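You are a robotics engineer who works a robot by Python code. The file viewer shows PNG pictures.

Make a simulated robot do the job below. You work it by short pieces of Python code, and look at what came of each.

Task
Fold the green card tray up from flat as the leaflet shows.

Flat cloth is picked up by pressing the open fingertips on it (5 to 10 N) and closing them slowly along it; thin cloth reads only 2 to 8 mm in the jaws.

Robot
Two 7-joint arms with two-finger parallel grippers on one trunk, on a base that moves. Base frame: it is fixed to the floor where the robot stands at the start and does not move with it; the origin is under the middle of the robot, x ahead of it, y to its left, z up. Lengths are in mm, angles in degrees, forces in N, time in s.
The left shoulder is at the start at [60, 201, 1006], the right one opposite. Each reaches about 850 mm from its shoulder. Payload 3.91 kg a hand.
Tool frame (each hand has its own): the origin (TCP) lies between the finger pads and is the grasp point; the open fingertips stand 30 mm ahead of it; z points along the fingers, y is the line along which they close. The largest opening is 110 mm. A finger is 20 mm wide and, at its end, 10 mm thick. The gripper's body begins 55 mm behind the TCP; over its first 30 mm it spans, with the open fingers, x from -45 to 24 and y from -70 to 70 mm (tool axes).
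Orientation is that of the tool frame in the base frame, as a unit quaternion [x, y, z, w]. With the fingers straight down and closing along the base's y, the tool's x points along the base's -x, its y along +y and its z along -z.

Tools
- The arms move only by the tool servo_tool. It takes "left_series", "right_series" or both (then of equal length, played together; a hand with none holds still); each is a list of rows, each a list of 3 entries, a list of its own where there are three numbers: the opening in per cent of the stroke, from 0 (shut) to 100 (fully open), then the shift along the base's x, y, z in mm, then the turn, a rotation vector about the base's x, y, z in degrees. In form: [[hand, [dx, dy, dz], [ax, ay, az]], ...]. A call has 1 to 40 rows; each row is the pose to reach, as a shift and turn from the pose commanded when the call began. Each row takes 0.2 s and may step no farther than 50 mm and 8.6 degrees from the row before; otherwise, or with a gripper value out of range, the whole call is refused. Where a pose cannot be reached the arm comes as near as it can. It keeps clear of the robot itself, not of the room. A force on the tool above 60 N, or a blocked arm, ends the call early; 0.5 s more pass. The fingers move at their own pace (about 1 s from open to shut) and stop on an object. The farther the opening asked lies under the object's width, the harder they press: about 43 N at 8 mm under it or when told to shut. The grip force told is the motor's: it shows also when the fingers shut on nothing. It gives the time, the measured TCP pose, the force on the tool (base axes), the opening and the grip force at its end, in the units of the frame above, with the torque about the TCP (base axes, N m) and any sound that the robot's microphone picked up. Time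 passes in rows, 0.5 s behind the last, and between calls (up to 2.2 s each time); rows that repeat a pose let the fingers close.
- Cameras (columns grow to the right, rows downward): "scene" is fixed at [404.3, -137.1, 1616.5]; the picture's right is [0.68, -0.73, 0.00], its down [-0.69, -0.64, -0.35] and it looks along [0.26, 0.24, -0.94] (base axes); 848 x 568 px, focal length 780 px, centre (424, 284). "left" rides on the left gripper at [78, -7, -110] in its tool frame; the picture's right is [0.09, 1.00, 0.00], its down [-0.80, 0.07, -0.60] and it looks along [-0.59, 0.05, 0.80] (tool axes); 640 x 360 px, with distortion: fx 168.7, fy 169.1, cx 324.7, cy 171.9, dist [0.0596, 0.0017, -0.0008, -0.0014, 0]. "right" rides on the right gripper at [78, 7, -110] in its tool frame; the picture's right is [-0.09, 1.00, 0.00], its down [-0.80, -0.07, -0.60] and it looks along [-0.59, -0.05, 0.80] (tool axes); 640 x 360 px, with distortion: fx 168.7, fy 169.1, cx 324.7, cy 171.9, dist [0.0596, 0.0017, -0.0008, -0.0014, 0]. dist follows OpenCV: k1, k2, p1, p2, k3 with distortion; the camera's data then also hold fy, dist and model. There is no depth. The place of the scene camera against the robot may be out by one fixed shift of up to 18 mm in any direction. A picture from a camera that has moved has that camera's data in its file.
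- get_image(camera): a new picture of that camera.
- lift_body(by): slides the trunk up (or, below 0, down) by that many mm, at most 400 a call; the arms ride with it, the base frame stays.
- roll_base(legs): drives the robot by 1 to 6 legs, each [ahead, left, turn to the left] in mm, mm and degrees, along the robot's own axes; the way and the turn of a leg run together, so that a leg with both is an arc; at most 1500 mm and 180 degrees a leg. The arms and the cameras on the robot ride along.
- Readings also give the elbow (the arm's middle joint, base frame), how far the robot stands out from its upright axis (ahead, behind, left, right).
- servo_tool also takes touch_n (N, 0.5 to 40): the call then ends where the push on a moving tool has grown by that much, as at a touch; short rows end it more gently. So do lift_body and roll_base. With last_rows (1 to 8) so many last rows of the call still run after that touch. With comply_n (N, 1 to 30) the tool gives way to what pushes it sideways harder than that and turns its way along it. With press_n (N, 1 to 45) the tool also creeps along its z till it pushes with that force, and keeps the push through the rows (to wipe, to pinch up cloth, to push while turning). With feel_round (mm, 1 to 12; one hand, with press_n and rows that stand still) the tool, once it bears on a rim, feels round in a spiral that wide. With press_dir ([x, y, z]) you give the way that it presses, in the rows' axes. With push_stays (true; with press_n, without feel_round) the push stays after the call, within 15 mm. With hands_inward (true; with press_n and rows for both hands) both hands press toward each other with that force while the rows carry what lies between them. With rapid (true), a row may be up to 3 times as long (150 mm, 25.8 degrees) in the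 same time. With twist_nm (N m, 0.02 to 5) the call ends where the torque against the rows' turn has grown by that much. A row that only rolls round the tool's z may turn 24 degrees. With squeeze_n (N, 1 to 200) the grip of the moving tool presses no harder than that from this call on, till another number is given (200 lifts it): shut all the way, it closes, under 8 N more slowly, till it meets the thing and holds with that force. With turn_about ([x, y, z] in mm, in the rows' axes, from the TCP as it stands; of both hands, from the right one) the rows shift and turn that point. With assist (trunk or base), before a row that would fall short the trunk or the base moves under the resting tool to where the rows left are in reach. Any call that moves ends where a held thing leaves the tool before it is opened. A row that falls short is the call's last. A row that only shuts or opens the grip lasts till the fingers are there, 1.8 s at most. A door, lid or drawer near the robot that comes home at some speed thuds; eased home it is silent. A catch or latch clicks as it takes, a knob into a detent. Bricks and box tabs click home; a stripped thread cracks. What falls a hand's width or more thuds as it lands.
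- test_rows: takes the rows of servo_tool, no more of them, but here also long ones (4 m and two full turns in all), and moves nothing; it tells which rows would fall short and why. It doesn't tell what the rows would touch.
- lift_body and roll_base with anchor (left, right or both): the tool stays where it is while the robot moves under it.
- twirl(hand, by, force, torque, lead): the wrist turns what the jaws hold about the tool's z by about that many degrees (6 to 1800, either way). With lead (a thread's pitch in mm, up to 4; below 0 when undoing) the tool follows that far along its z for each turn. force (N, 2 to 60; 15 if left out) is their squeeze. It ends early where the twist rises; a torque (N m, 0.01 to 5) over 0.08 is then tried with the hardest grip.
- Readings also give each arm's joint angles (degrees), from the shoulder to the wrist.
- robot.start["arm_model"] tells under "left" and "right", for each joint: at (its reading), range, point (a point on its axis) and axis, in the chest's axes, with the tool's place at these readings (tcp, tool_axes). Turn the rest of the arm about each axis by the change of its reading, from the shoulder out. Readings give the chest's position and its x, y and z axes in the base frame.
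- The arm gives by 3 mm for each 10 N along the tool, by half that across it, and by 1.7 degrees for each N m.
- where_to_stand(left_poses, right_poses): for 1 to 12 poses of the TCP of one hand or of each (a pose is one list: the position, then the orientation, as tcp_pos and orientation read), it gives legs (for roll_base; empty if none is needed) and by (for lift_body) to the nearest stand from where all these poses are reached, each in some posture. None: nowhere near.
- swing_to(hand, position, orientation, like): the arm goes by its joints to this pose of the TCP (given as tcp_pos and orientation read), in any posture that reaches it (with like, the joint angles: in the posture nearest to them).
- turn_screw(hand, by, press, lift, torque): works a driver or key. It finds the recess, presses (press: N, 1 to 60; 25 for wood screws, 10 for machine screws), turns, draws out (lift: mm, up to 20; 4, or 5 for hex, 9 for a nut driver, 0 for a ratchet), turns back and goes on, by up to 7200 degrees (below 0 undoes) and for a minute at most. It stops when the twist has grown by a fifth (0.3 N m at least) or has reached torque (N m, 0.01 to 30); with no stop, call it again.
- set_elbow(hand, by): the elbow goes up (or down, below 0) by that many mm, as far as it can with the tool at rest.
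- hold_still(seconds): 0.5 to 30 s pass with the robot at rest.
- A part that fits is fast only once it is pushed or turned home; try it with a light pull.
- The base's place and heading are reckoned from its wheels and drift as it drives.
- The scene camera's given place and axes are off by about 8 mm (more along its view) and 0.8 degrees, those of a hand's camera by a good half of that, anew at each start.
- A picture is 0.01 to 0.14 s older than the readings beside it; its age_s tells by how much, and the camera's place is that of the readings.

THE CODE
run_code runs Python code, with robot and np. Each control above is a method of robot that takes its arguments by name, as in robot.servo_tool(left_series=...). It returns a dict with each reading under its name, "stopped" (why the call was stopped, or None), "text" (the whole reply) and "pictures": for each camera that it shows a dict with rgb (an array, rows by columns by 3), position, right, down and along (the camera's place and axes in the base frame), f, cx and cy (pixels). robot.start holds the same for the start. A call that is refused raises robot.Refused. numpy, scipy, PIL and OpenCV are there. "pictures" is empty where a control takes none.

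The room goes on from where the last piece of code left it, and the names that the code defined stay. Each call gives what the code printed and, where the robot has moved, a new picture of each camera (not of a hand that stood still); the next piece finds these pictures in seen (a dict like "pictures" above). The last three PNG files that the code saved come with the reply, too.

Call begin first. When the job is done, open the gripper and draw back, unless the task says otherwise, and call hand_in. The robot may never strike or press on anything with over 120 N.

Request:
begin()

```text
The code runs in /workdir/runs/start0.
t: 0.0
left_tcp_pos: [426.9, 205.0, 1027.7]
left_orientation: [0.0, 1.0, 0.0, -0.002]
left_ft_force: [0.8, -0.1, -0.1]
left_moment: [-0.01, 0.05, -0.01]
left_opening: 109.9
left_grip_force: 0.0
left_joint angles: [-11.5, 14.1, 0.1, 97.0, -20.5, 74.1, 18.1]
left_elbow: [140.6, 296.0, 1321.2]
right_tcp_pos: [365.4, -94.1, 1044.2]
right_orientation: [0.0, 1.0, 0.001, -0.001]
right_ft_force: [0.1, 0.4, 0.7]
right_moment: [0.01, 0.01, -0.03]
right_opening: 110.0
right_grip_force: 0.0
right_joint angles: [-27.5, 13.0, 4.5, 103.2, -18.5, 75.6, 38.5]
right_elbow: [129.9, -278.2, 1326.7]
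trunk travel left (down, up): [-450.0, 140.0]
robot x, y, heading: [-0.7, 3.1, 0.0]
stands out: [475.0, 287.0, 367.0, 353.0]
chest position: [1.7, -0.9, 1005.8]
chest axes: [[1.0, 0.0, -0.0014], [0.0, 1.0, -0.0002], [0.0014, 0.0002, 1.0]]
at 0 s; pictures: scene, right, left
```

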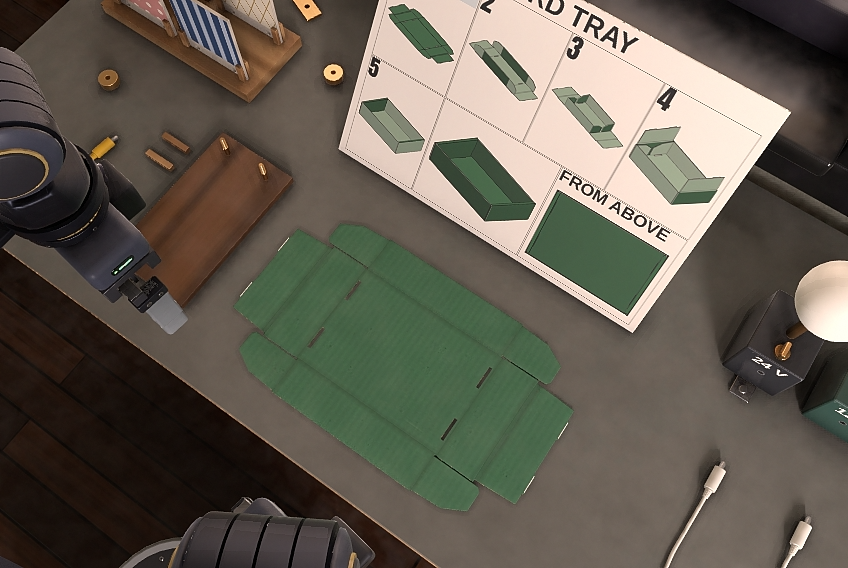

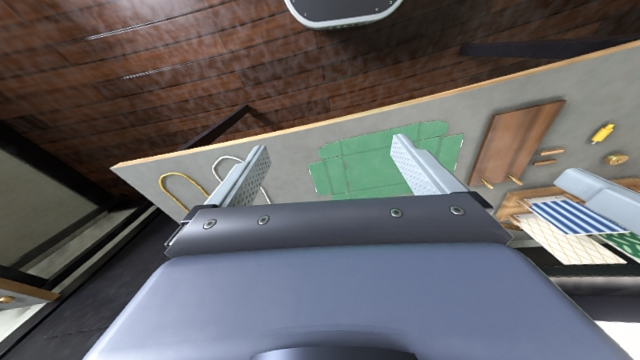

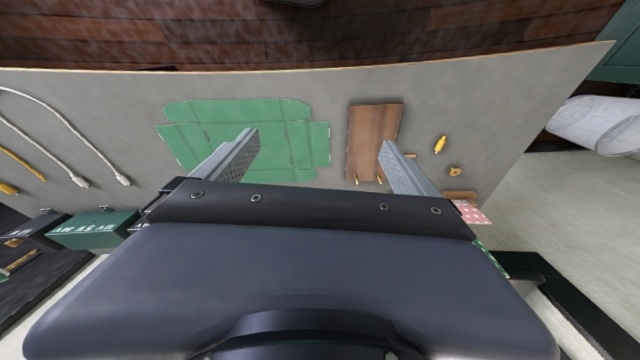

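```python
from PIL import Image
print(robot.start.keys())
P=robot.start['pictures']
for k,v in P.items():
    print(k,{a:b for a,b in v.items() if a!='rgb'})
im=Image.fromarray(P['scene']['rgb'])
im.crop((330,0,800,340)).resize((1880,1360),Image.LANCZOS).save('leaf.png')
im.crop((220,200,600,530)).resize((1520,1320),Image.LANCZOS).save('blank.png')
print(robot.start['arm_model'])
```

```text
dict_keys(['stopped', 'text', 't', 'left_tcp_pos', 'left_orientation', 'left_ft_force', 'left_moment', 'left_opening', 'left_grip_force', 'left_joint angles', 'left_elbow', 'right_tcp_pos', 'right_orientation', 'right_ft_force', 'right_moment', 'right_opening', 'right_grip_force', 'right_joint angles', 'right_elbow', 'trunk travel left (down, up)', 'robot x, y, heading', 'stands out', 'chest position', 'chest axes', 'pictures', 'arm_model'])
scene {'position': array([ 404.3, -137.1, 1616.5]), 'right': array([ 0.68  , -0.7332,  0.    ]), 'down': array([-0.6864, -0.6367, -0.3514]), 'along': array([ 0.2576,  0.239 , -0.9362]), 'f': 780.3, 'cx': 424.0, 'cy': 284.0, 'age_s': 0.13}
right {'position': array([ 286.8,  -85.6, 1154.7]), 'right': array([ 0.089 ,  0.996 , -0.0012]), 'down': array([ 0.8016, -0.071 ,  0.5936]), 'along': array([ 0.5912, -0.0538, -0.8047]), 'f': 168.7, 'cx': 324.7, 'cy': 171.9, 'fy': 169.1, 'dist': array([ 0.0596,  0.0017, -0.0008, -0.0014,  0.    ]), 'model': 'radial', 'age_s': 0.136}
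left {'position': array([ 350.3,  199.4, 1137.9]), 'right': array([-8.800e-02,  9.961e-01, -4.000e-04]), 'down': array([0.8006, 0.071 , 0.595 ]), 'along': array([ 0.5927,  0.0521, -0.8038]), 'f': 168.7, 'cx': 324.7, 'cy': 171.9, 'fy': 169.1, 'dist': array([ 0.0596,  0.0017, -0.0008, -0.0014,  0.    ]), 'model': 'radial', 'age_s': 0.11}
{'left': {'at': [-11.47, 14.12, 0.06, 96.96, -20.47, 74.07, 18.09], 'range': [[-129.0, 129.0], [-84.0, 118.0], [-147.0, 147.0], [2.0, 152.0], [-164.0, 164.0], [-115.0, 115.0], [-172.0, 172.0]], 'point': [[58.8, 146.0, -150.8], [58.5, 201.2, 0.4], [82.7, 230.3, 94.5], [138.9, 298.1, 314.0], [230.2, 268.3, 286.8], [424.3, 204.9, 228.9], [424.4, 205.0, 158.9]], 'axis': [[-0.0014, 0.3427, 0.9395], [0.1994, 0.9207, -0.3356], [-0.2378, -0.2868, -0.928], [0.2004, 0.9204, -0.3357], [-0.9146, 0.2986, 0.2727], [0.3106, 0.9505, 0.0007], [-0.0019, -0.0002, 1.0]], 'slides': [False, False, False, False, False, False, False], 'tcp': [424.7, 205.0, 23.9], 'tool_axes': [[-1.0, 0.0001, -0.0019], [0.0001, 1.0, 0.0002], [0.0019, 0.0002, -1.0]]}, 'right': {'at': [-27.5, 12.96, 4.51, 103.21, -18.53, 75.58, 38.48], 'range': [[-129.0, 129.0], [-84.0, 118.0], [-147.0, 147.0], [2.0, 152.0], [-164.0, 164.0], [-115.0, 115.0], [-172.0, 172.0]], 'point': [[58.8, -146.4, -150.9], [58.5, -201.6, 0.3], [78.6, -225.7, 96.7], [125.3, -281.8, 321.8], [201.0, -221.6, 297.1], [362.0, -93.7, 244.6], [362.1, -93.7, 174.6]], 'axis': [[0.0014, 0.3431, -0.9393], [-0.4622, 0.8332, 0.3037], [0.1975, -0.2371, 0.9512], [-0.5287, 0.7913, 0.307], [0.7586, 0.6028, -0.2474], [-0.6223, 0.7827, -0.0008], [0.0019, 0.0004, -1.0]], 'slides': [False, False, False, False, False, False, False], 'tcp': [362.4, -93.6, 39.6], 'tool_axes': [[-1.0, -0.0001, -0.0019], [-0.0001, 1.0, 0.0004], [0.0019, 0.0004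, -1.0]]}}
at 0 s; pictures: leaf.png, blank.png
```

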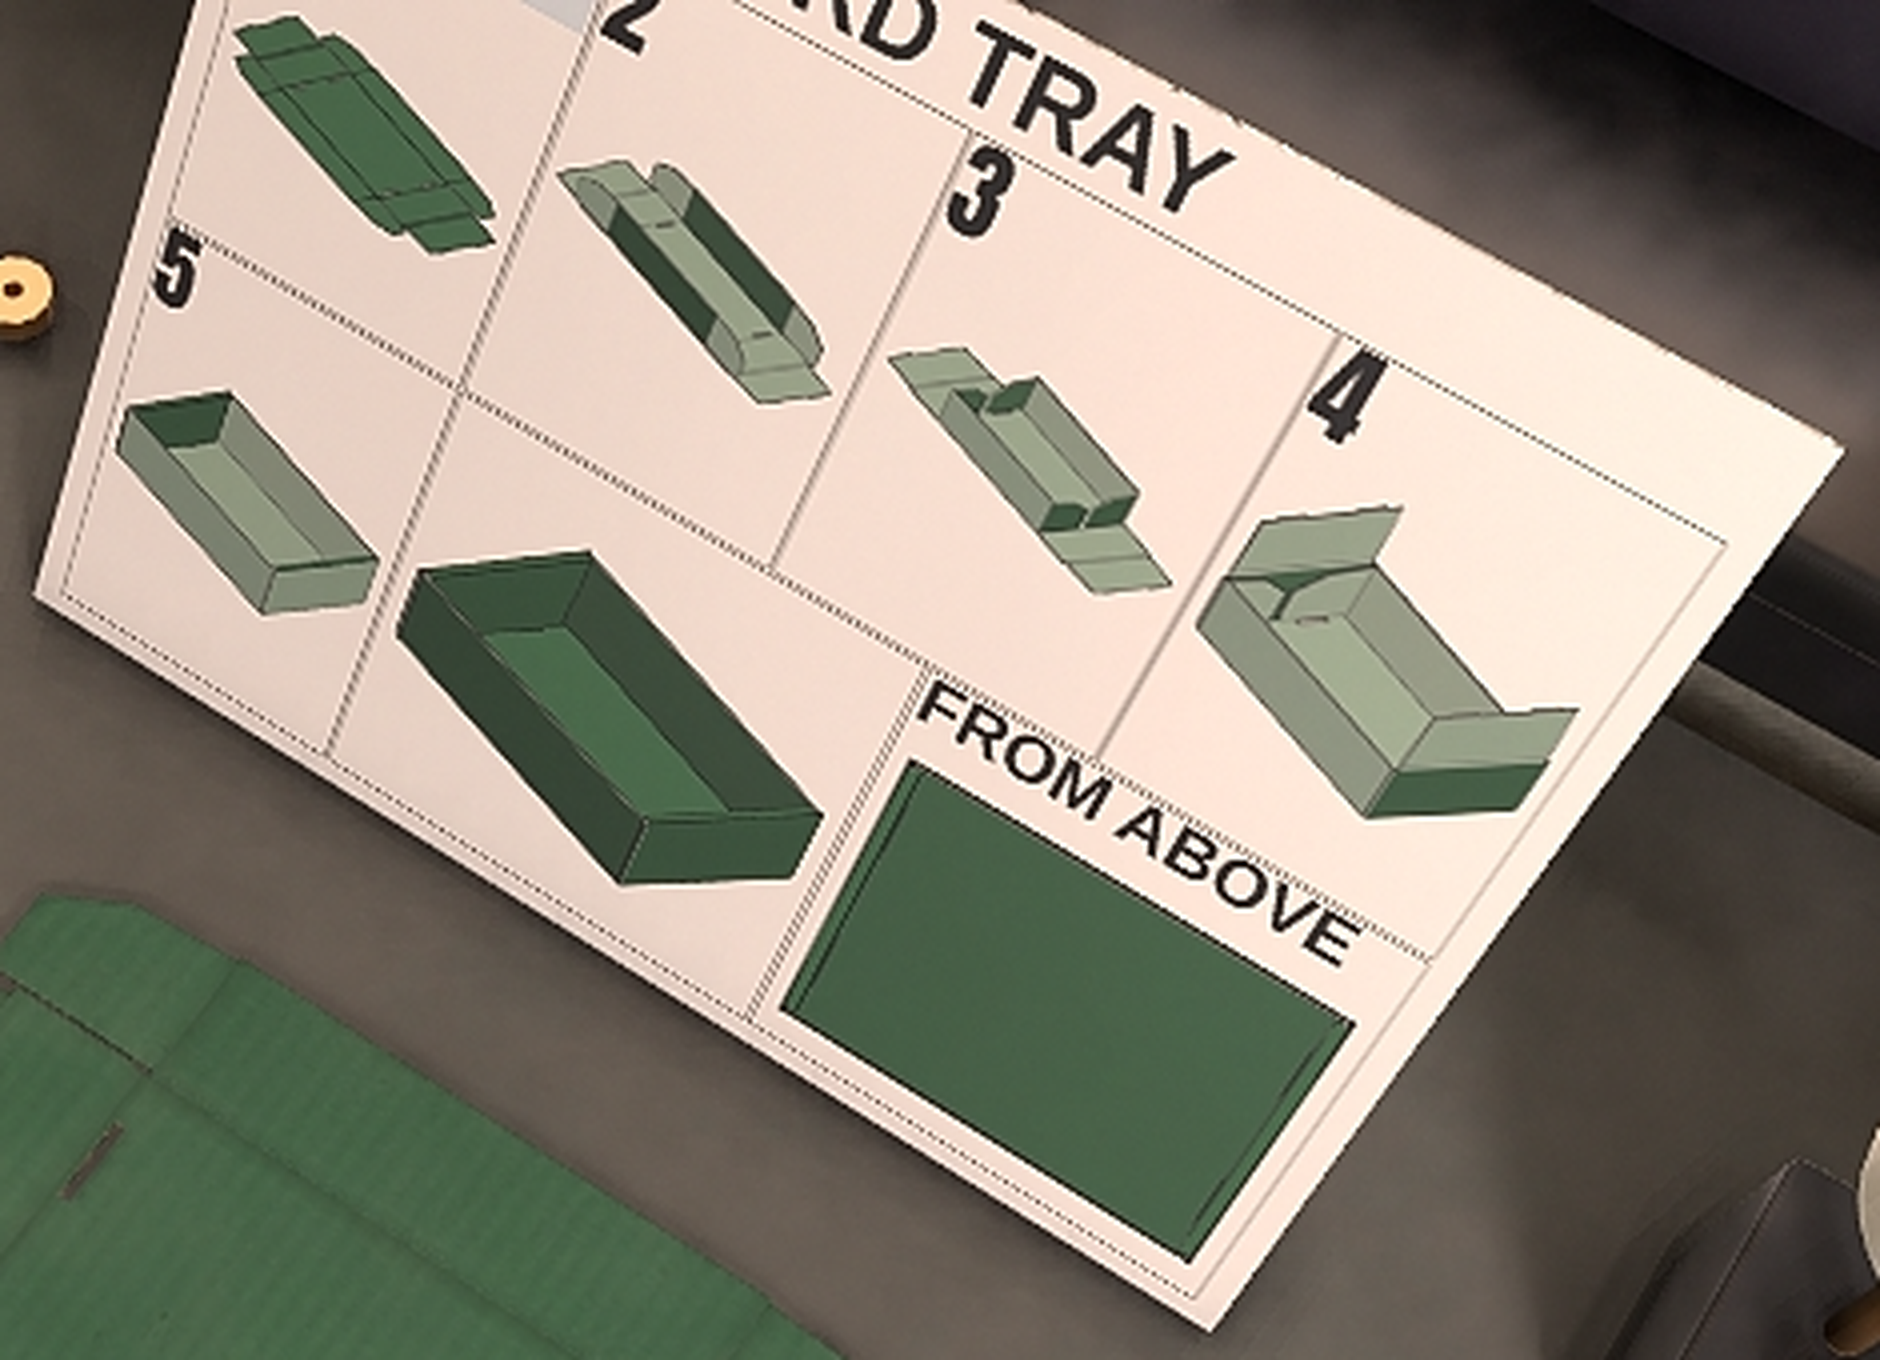

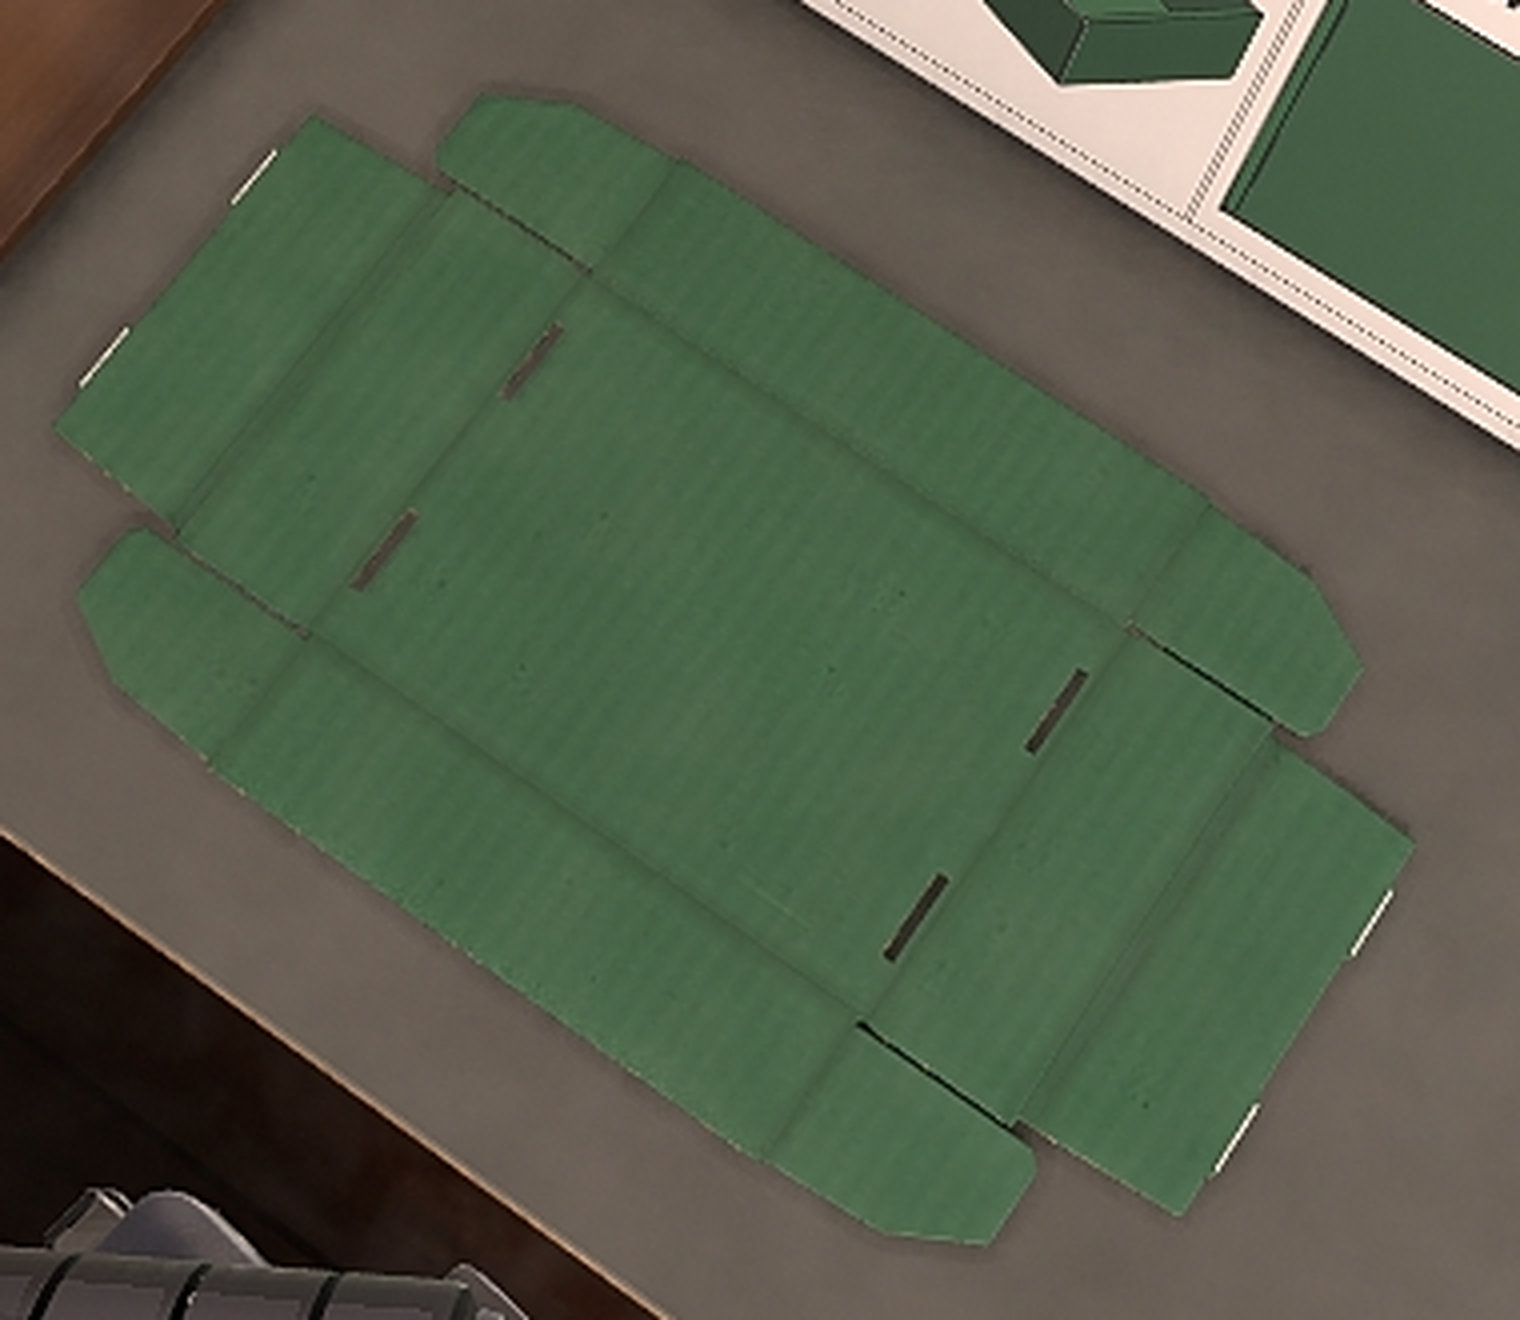

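```python
import cv2
from scipy.spatial.transform import Rotation as Rot
np.set_printoptions(precision=1,suppress=True,linewidth=160)
def ray(c,u,v):
    if 'dist' in c:
        K=np.array([[c['f'],0,c['cx']],[0,c['fy'],c['cy']],[0,0,1]])
        p=cv2.undistortPointsIter(np.array([[[u,v]]],float),K,np.array(c['dist']),None,None,(3,100,1e-9))[0,0]
    else: p=((u-c['cx'])/c['f'],(v-c['cy'])/c['f'])
    d=c['right']*p[0]+c['down']*p[1]+c['along']
    return np.array(c['position'],float),d/np.linalg.norm(d)
def onz(c,u,v,z):
    o,d=ray(c,u,v); return o+d*(z-o[2])/d[2]
def proj(c,X):
    X=np.atleast_2d(np.array(X,float))-c['position']
    x=X@c['right']/(X@c['along']); y=X@c['down']/(X@c['along'])
    if 'dist' in c:
        k1,k2,p1,p2,k3=c['dist']; r2=x*x+y*y; s=1+k1*r2+k2*r2*r2
        x,y=x*s+2*p1*x*y+p2*(r2+2*x*x), y*s+p1*(r2+2*y*y)+2*p2*x*y
    return np.c_[c['f']*x+c['cx'],c.get('fy',c['f'])*y+c['cy']]
def tri(*rs):
    A=np.zeros((3,3));b=np.zeros(3)
    for o,d in rs:
        M=np.eye(3)-np.outer(d,d);A+=M;b+=M@o
    X=np.linalg.solve(A,b)
    return X,[round(float(np.linalg.norm(np.cross(X-o,d))),1) for o,d in rs]
def crop(c,box,s,name):
    im=Image.fromarray(c['rgb']).crop(box); im.resize((int(im.width*s),int(im.height*s)),Image.LANCZOS).save(name)
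crop(P['left'],(130,70,450,220),5,'l.png')
crop(P['right'],(280,90,600,230),5,'r.png')
```

```text
at 0 s; pictures: l.png, r.png
```

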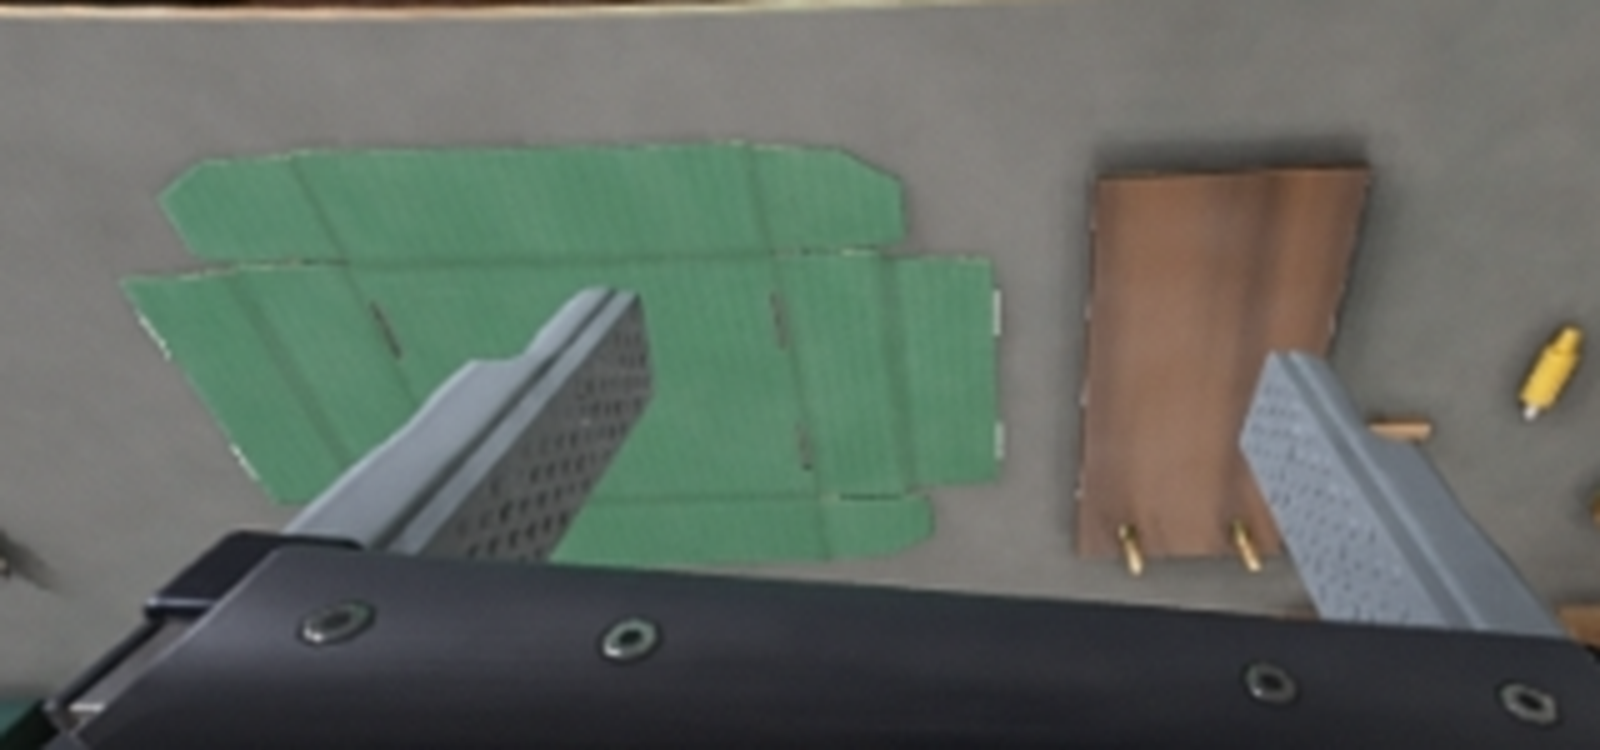

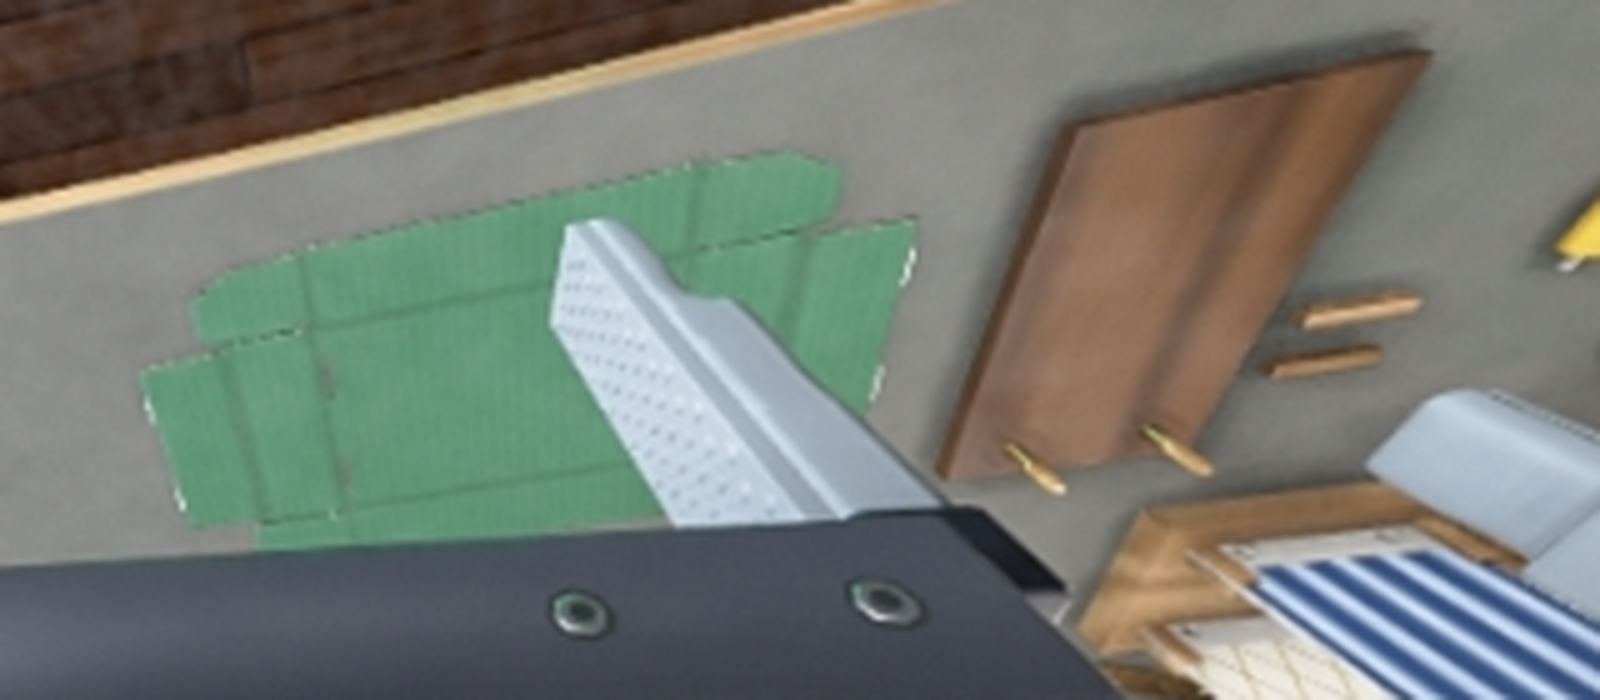

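```python
S=lambda u,v:(220+u/4-.5,200+v/4-.5)
Lc=lambda u,v:(130+u/5-.5,70+v/5-.5)
Rc=lambda u,v:(280+u/5-.5,90+v/5-.5)
pts={'nl':(S(53,427),Lc(992,260),Rc(918,217)),'nr':(S(1180,1217),Lc(120,282),Rc(140,372)),'fr':(S(1415,845),Lc(278,502),Rc(192,527)),'fl':(S(313,115),Lc(1000,482),None),
'fnr':(S(860,1022),Lc(345,264),Rc(305,329)),'fnl':(S(308,635),Lc(775,253),Rc(688,254))}
for k,(a,b,c) in pts.items():
    rs=[ray(P['scene'],*a),ray(P['left'],*b)]+([ray(P['right'],*c)] if c else [])
    print(k,tri(*rs), tri(*rs[1:]) if c else '')
```

```text
nl (array([474. , 214.1, 785.6]), [7.0, 4.6, 5.6]) (array([482. , 217.8, 775.2]), [0.7, 0.7])
nr (array([ 528.1, -154.2,  775.1]), [8.2, 5.0, 5.7]) (array([ 535. , -155. ,  770.2]), [2.7, 2.7])
fr (array([ 643.9, -138.2,  775.3]), [6.2, 4.9, 5.8]) (array([ 652.1, -139.8,  769.8]), [3.6, 3.6])
fl (array([583.9, 230.2, 791.7]), [2.6, 2.6]) 
fnr (array([508.9, -61.8, 775.5]), [8.0, 5.6, 6.9]) (array([518.1, -64.3, 766. ]), [2.9, 2.9])
fnl (array([482.4, 120.8, 780.5]), [8.1, 5.1, 6.8]) (array([491.1, 122.5, 770.6]), [2.3, 2.3])
at 0 s; pictures: none, as the robot has not moved
```

```python
from PIL import ImageDraw
def topmap(c,z,xr=(400,760),yr=(-260,320),s=3,name='map.png',grid=50):
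    xs=np.arange(xr[1],xr[0],-1/s); ys=np.arange(yr[1],yr[0],-1/s)
    Y,X=np.meshgrid(ys,xs)
    uv=proj(c,np.c_[X.ravel(),Y.ravel(),np.full(X.size,z)]).astype(np.float32)
    out=cv2.remap(c['rgb'],uv[:,0].reshape(X.shape),uv[:,1].reshape(X.shape),cv2.INTER_CUBIC)
    im=Image.fromarray(out); d=ImageDraw.Draw(im)
    if grid:
      for x in range(int(np.ceil(xr[0]/grid))*grid,xr[1],grid):
        d.text((2,(xr[1]-x)*s),str(x),fill=(255,255,0))
        for y in range(int(np.ceil(yr[0]/grid))*grid,yr[1],grid):
            u,v=(yr[1]-y)*s,(xr[1]-x)*s
            d.line((u-4,v,u+4,v),fill=(255,255,0)); d.line((u,v-4,u,v+4),fill=(255,255,0))
      for y in range(int(np.ceil(yr[0]/grid))*grid,yr[1],grid): d.text(((yr[1]-y)*s,2),str(y),fill=(255,255,0))
    im.save(name); return im
topmap(P['scene'],772,xr=(360,800),yr=(-300,360),s=2.5)
# leaflet flat
src=np.float32([[339,150],[633,333],[791,112]])
print([onz(P['scene'],*p,772) for p in src[:2]])
topmap(P['left'],772,xr=(360,800),yr=(-300,360),s=2.5,name='mapl.png')
```

```text
[array([694.9, 275.8, 772. ]), array([ 753.8, -134.8,  772. ])]
at 0 s; pictures: map.png, mapl.png
```

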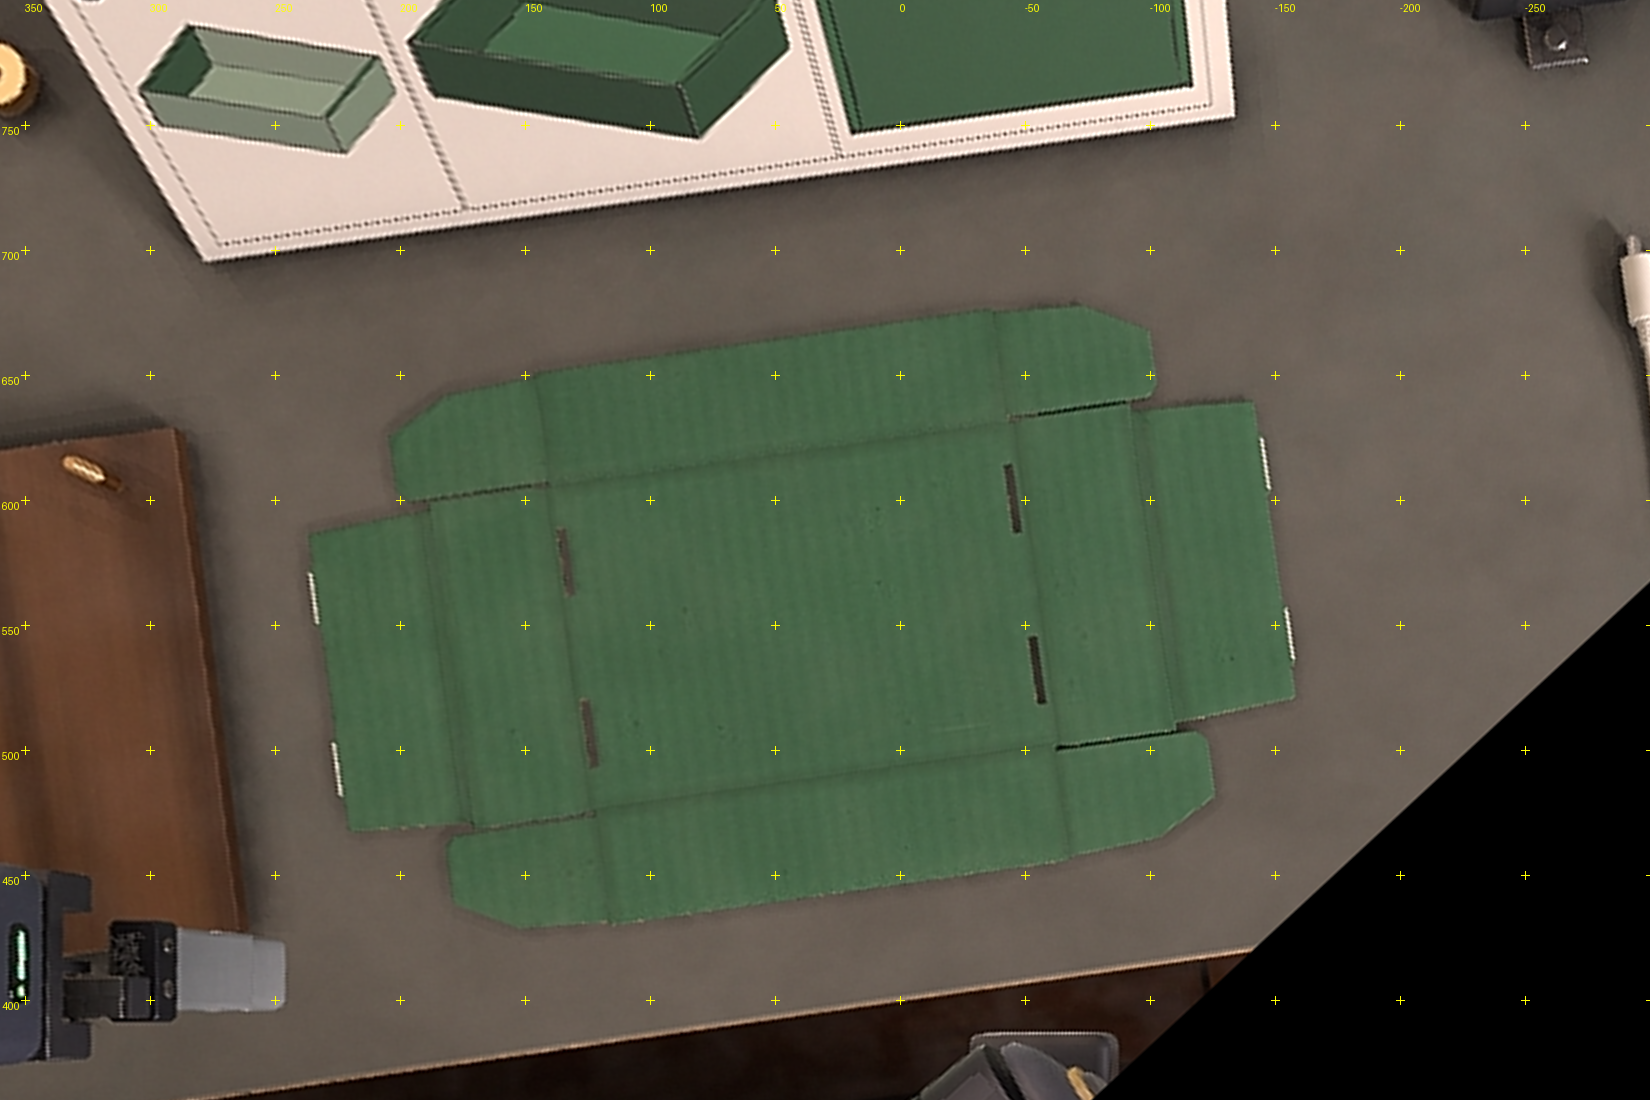

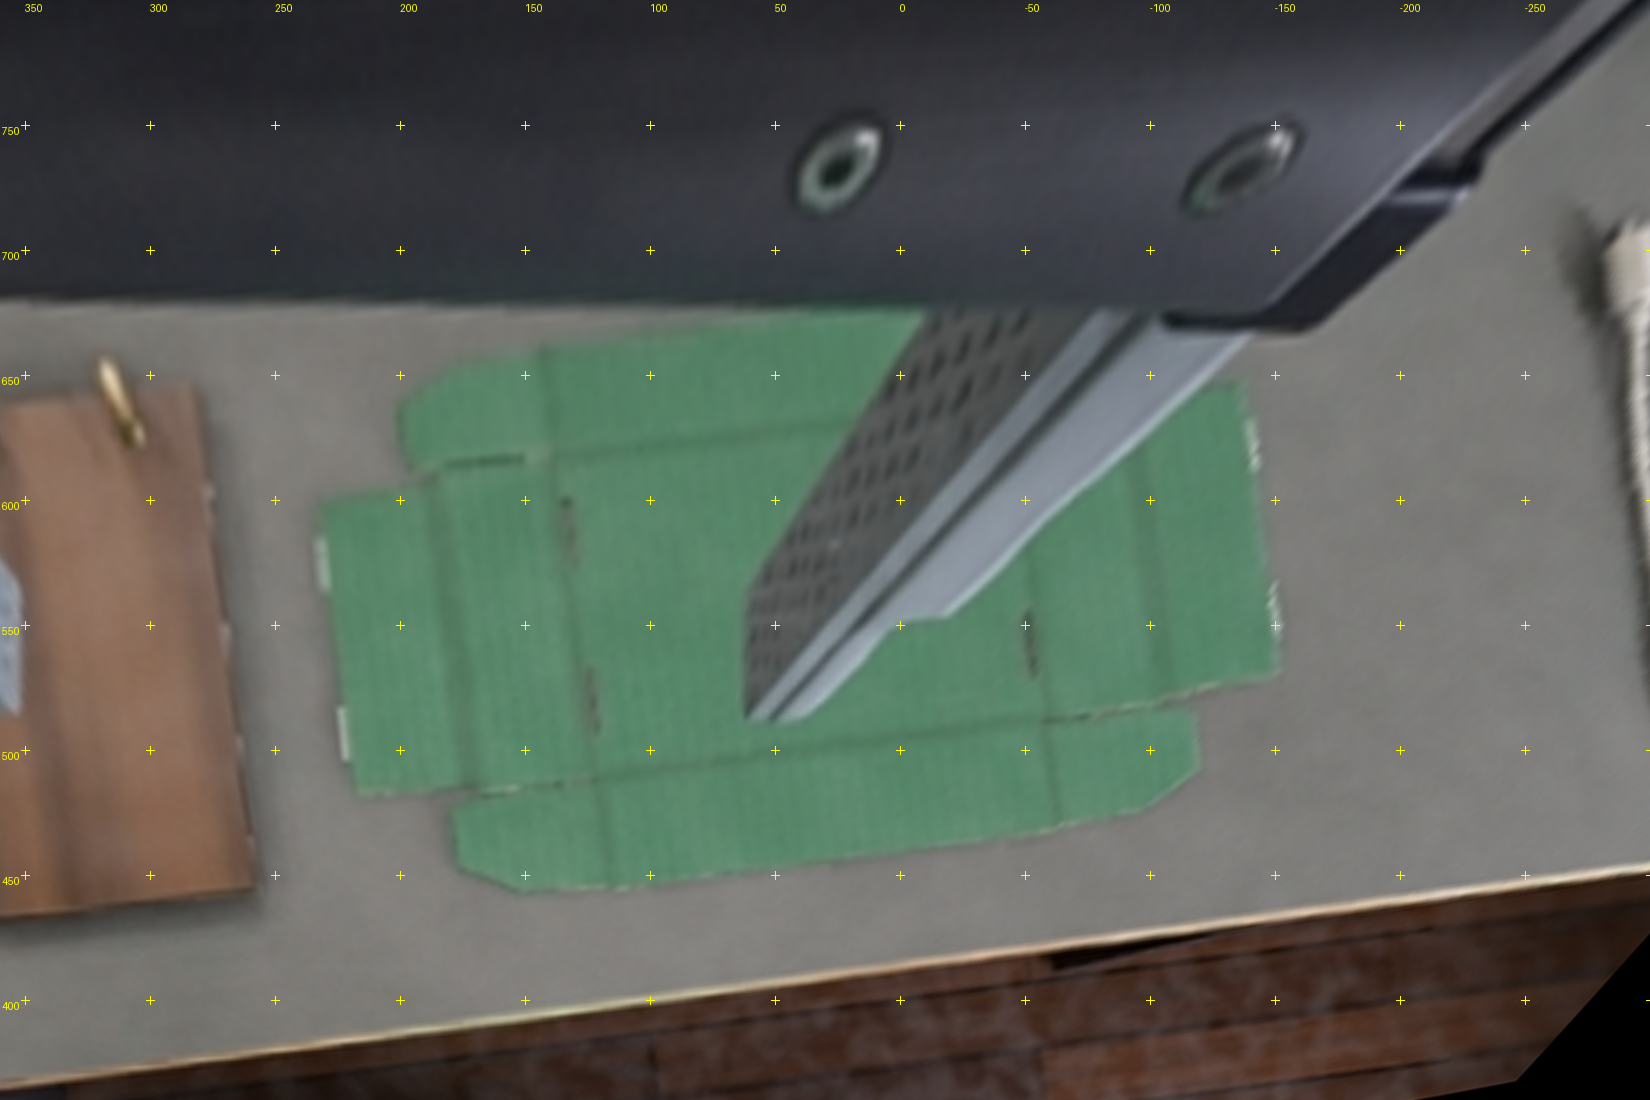

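```python
RD=np.diag([-1.,1,-1])
def rz(a): return Rot.from_euler('z',a,degrees=True).as_matrix()
def ry(a): return Rot.from_euler('y',a,degrees=True).as_matrix()
def rx(a): return Rot.from_euler('x',a,degrees=True).as_matrix()
last=robot.start
CMD={}
def meas(h,r=None):
    r=r or last
    return np.array(r[h+'_tcp_pos'],float),Rot.from_quat(r[h+'_orientation']).as_matrix()
def sync(h):
    p,R=meas(h); CMD[h]=[p,R,CMD[h][2] if h in CMD else 100]
sync('left');sync('right')
def show(r=None):
    r=r or last
    print('t',r['t'],'stopped:',r['stopped'])
    for h in('left','right'):
        print(' ',h,np.array(r[h+'_tcp_pos']),'F',np.array(r[h+'_ft_force']),'M',r[h+'_moment'],'open',r[h+'_opening'],'gf',r[h+'_grip_force'],'J',np.array(r[h+'_joint angles']).round())
    for l in r['text'].split('\n'):
        if not l.startswith(('left_','right_','t:','trunk','robot x','stands','chest')): print('  >',l)
def seg(a,b,n):
    dR=Rot.from_matrix(b[1]@a[1].T).as_rotvec()
    return [[a[0]+(b[0]-a[0])*k/n,Rot.from_rotvec(dR*k/n).as_matrix()@a[1],a[2]+(b[2]-a[2])*k/n] for k in range(1,n+1)]
def nseg(a,b,mm,deg):
    ang=np.degrees(np.linalg.norm(Rot.from_matrix(b[1]@a[1].T).as_rotvec()))
    return int(max(1,np.ceil(np.linalg.norm(b[0]-a[0])/mm-1e-6),np.ceil(ang/deg-1e-6)))
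def torows(h,poses):
    p0,R0,_=CMD[h]
    return [[float(np.clip(o,0,100)),[float(x) for x in p-p0],[float(x) for x in np.degrees(Rot.from_matrix(R@R0.T).as_rotvec())]] for p,R,o in poses]
def fill(h,t,prev):
    if t is None: return [prev[0].copy(),prev[1].copy(),prev[2]]
    t=list(t)+[None]*(3-len(t))
    return [prev[0].copy() if t[0] is None else np.array(t[0],float),prev[1] if t[1] is None else t[1],prev[2] if t[2] is None else t[2]]
def play(seqs,quiet=False,**kw):
    global last
    n=len(next(iter(seqs.values())))
    for i in range(0,n,40):
        args={h+'_series':torows(h,s[i:i+40]) for h,s in seqs.items()}
        last=robot.servo_tool(**args,**kw)
        for h,s in seqs.items():
            CMD[h]=[x.copy() if hasattr(x,'copy') else x for x in s[i:i+40][-1]]
        if last['stopped'] or 'press_n' in kw or 'comply_n' in kw:
            for h in seqs: sync(h)
            if last['stopped']: break
    if not quiet: show()
    return last
def plan(L=None,R=None,mm=30,deg=6,nmin=1):
    W={h:w for h,w in(('left',L),('right',R)) if w is not None}
    W={h:(w if isinstance(w,list) else [w]) for h,w in W.items()}
    m=max(len(w) for w in W.values())
    cur={h:CMD[h] for h in W}; seqs={h:[] for h in W}
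    for i in range(m):
        nx={h:fill(h,W[h][i] if i<len(W[h]) else None,cur[h]) for h in W}
        n=max([nseg(cur[h],nx[h],mm,deg) for h in W]+[nmin])
        for h in W: seqs[h]+=seg(cur[h],nx[h],n)
        cur=nx
    return seqs
def go(L=None,R=None,mm=30,deg=6,nmin=1,hold=0,**kw):
    seqs=plan(L,R,mm,deg,nmin)
    for h in seqs: seqs[h]+= [seqs[h][-1]]*hold
    return play(seqs,**kw)
def test(L=None,R=None,mm=60,deg=15):
    seqs=plan(L,R,mm,deg)
    r=robot.test_rows(**{h+'_series':torows(h,s) for h,s in seqs.items()}); print(r['text']); return r
test(L=([560,200,1010],rz(8)@ry(-35)@RD,100))
```

```text
every row is in reach
at 0 s; pictures: scene
```

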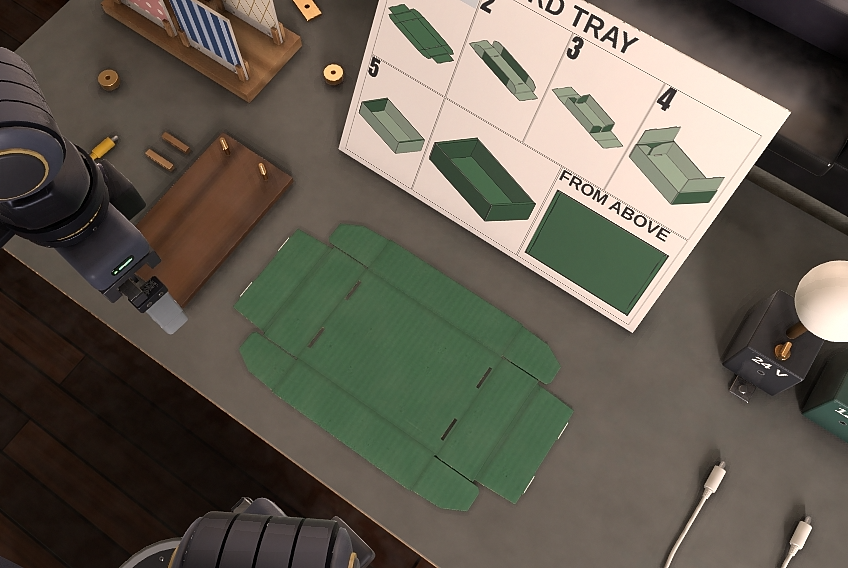

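```python
a=onz(P['scene'],339,150,772);b=onz(P['scene'],633,333,772)
o,d=ray(P['scene'],791,112); e=(a-b)/np.linalg.norm(a-b)
t=(b-o)@e/(d@e); c=o+t*d; print(a,b,c,np.linalg.norm(c-b),np.linalg.norm(a-b))
go(L=([620,170,1030],rz(8)@ry(-50)@RD,100))
im=robot.get_image(camera='left')['pictures']['left']; crop(im,(100,0,560,240),4,'l.png')
```

```text
[694.9 275.8 772. ] [ 753.8 -134.8  772. ] [ 901.7 -113.6 1030.3] 298.410930921366 414.7672290429237
t 2.9 stopped: None
  left [ 619.7  170.1 1029.9] F [-0.4 -0.2 -0.5] M [0.01, 0.0, 0.0] open 109.9 gf 0.1 J [-28.  28. -18.  96. -67.  24.  70.]
  right [ 365.3  -94.5 1044.1] F [ 0.   0.4 -0.2] M [-0.01, 0.03, -0.03] open 110.0 gf 0.0 J [-28.  13.   4. 103. -18.  76.  38.]
  > left joints allow a turn about the tool's z of: [250.0, -210.0]
at 3 s; pictures: scene, left, l.png
```

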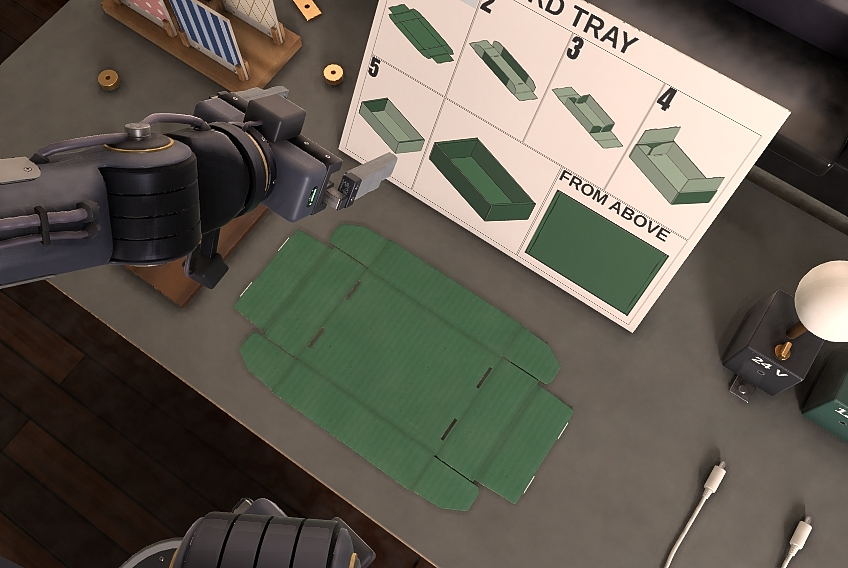

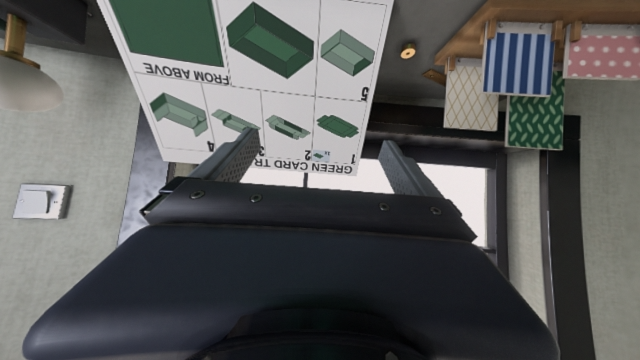

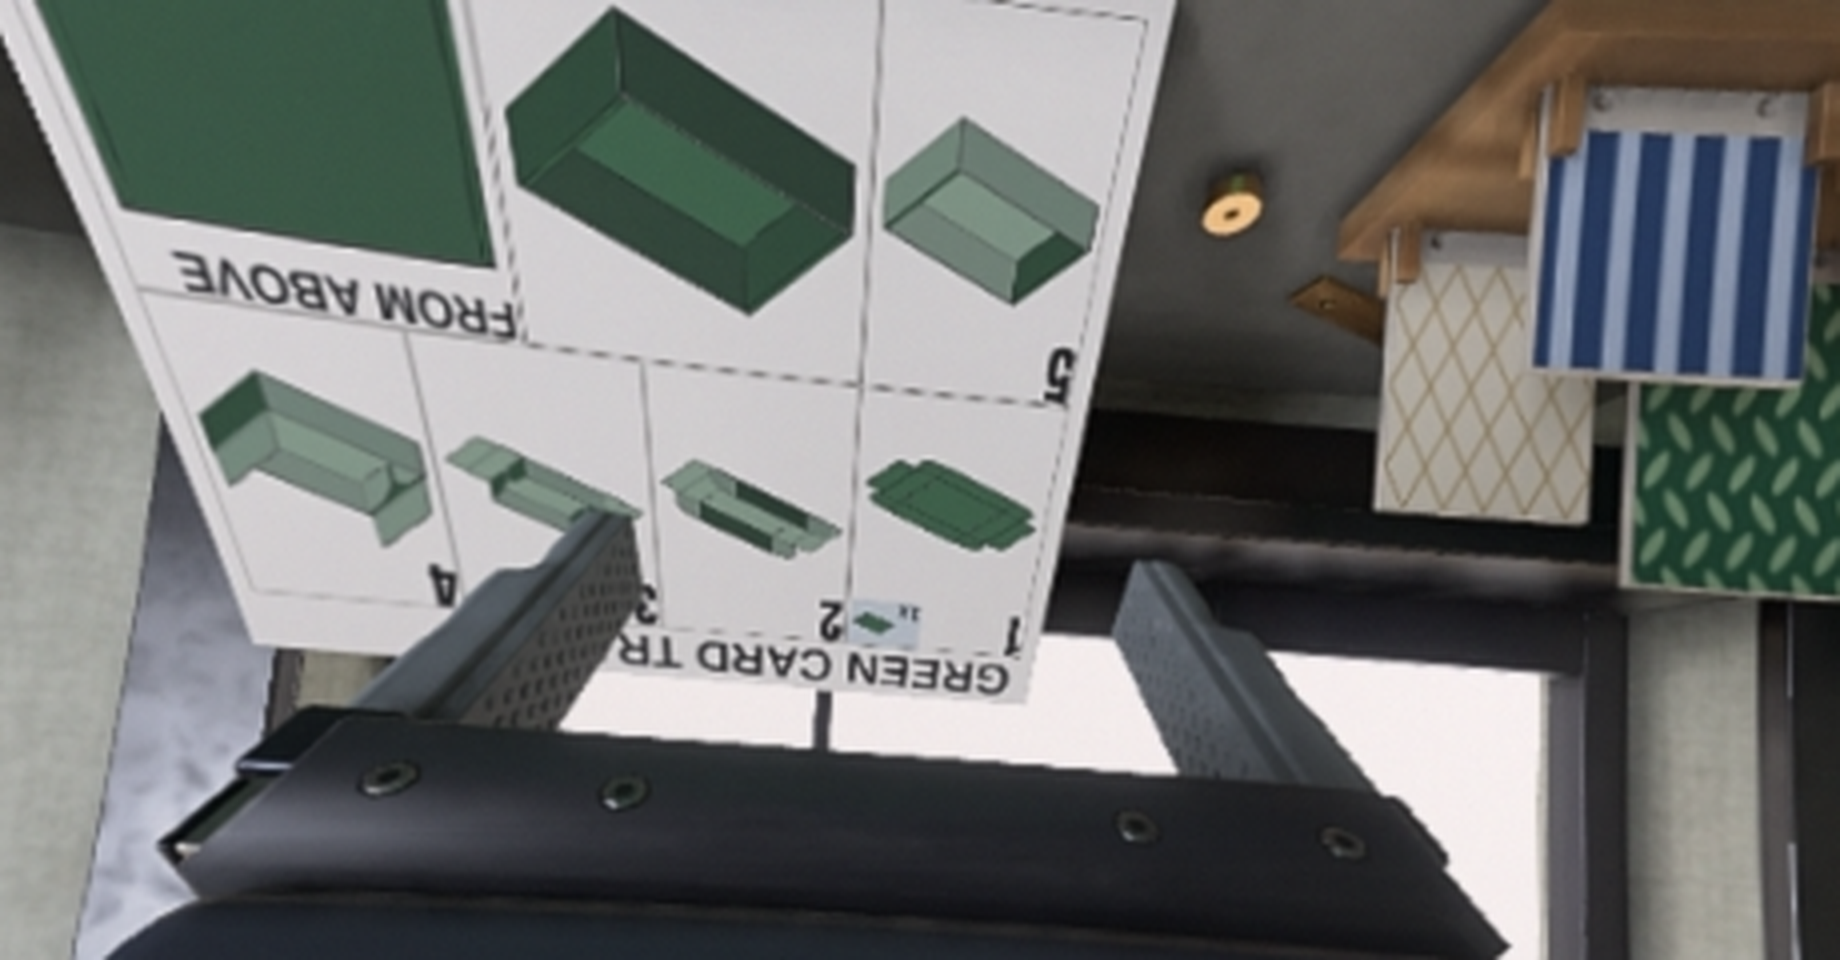

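```python
Rl=rz(8)@ry(-62)@RD
r=test(L=[([480,120,1000],Rl,100),([470,110,850],Rl,100)])
```

```text
every row is in reach
at 3 s; pictures: scene
```

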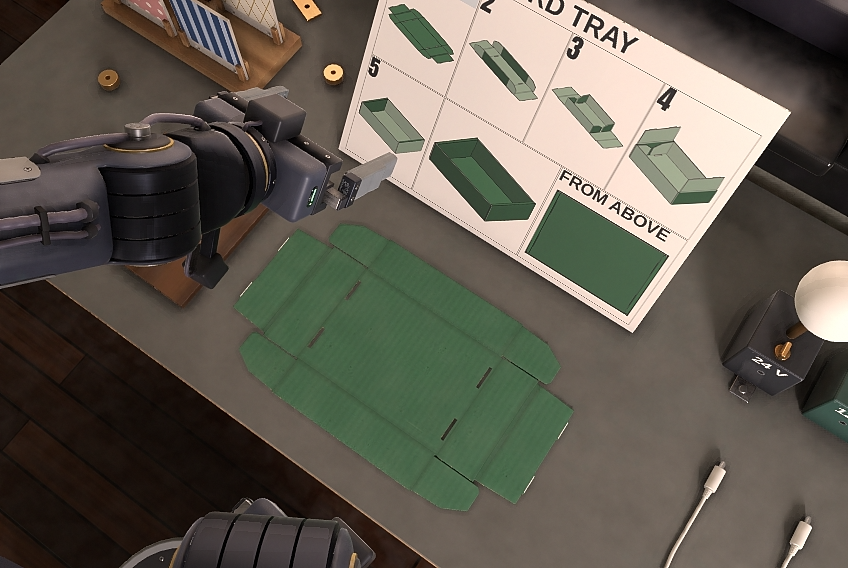

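```python
go(R=([430,-260,1030],rz(8)@RD,100),L=([480,150,1000],Rl,100),quiet=True)
go(L=([470,110,850],Rl,100),mm=20)
im=robot.get_image(camera='left')['pictures']['left']; crop(im,(0,0,640,140),3,'l.png'); print(im['position'])
```

```text
t 8.1 stopped: None
  left [470.1 109.5 850.9] F [ 0.1 -0.2  0.4] M [-0.02, -0.03, -0.01] open 109.9 gf 0.1 J [ -25.   50.   -4.  132. -142.   67.  163.]
  right [ 428.  -259.8 1028.4] F [-0.8  0.1 -0.1] M [-0.01, 0.02, 0.0] open 110.0 gf 0.1 J [ -8.  12.  -5.  96. -20.  74.   1.]
  > left joints allow a turn about the tool's z of: [360.0, -70.0]
[339.1  83.9 832.6]
at 8 s; pictures: scene, right, left, l.png
```

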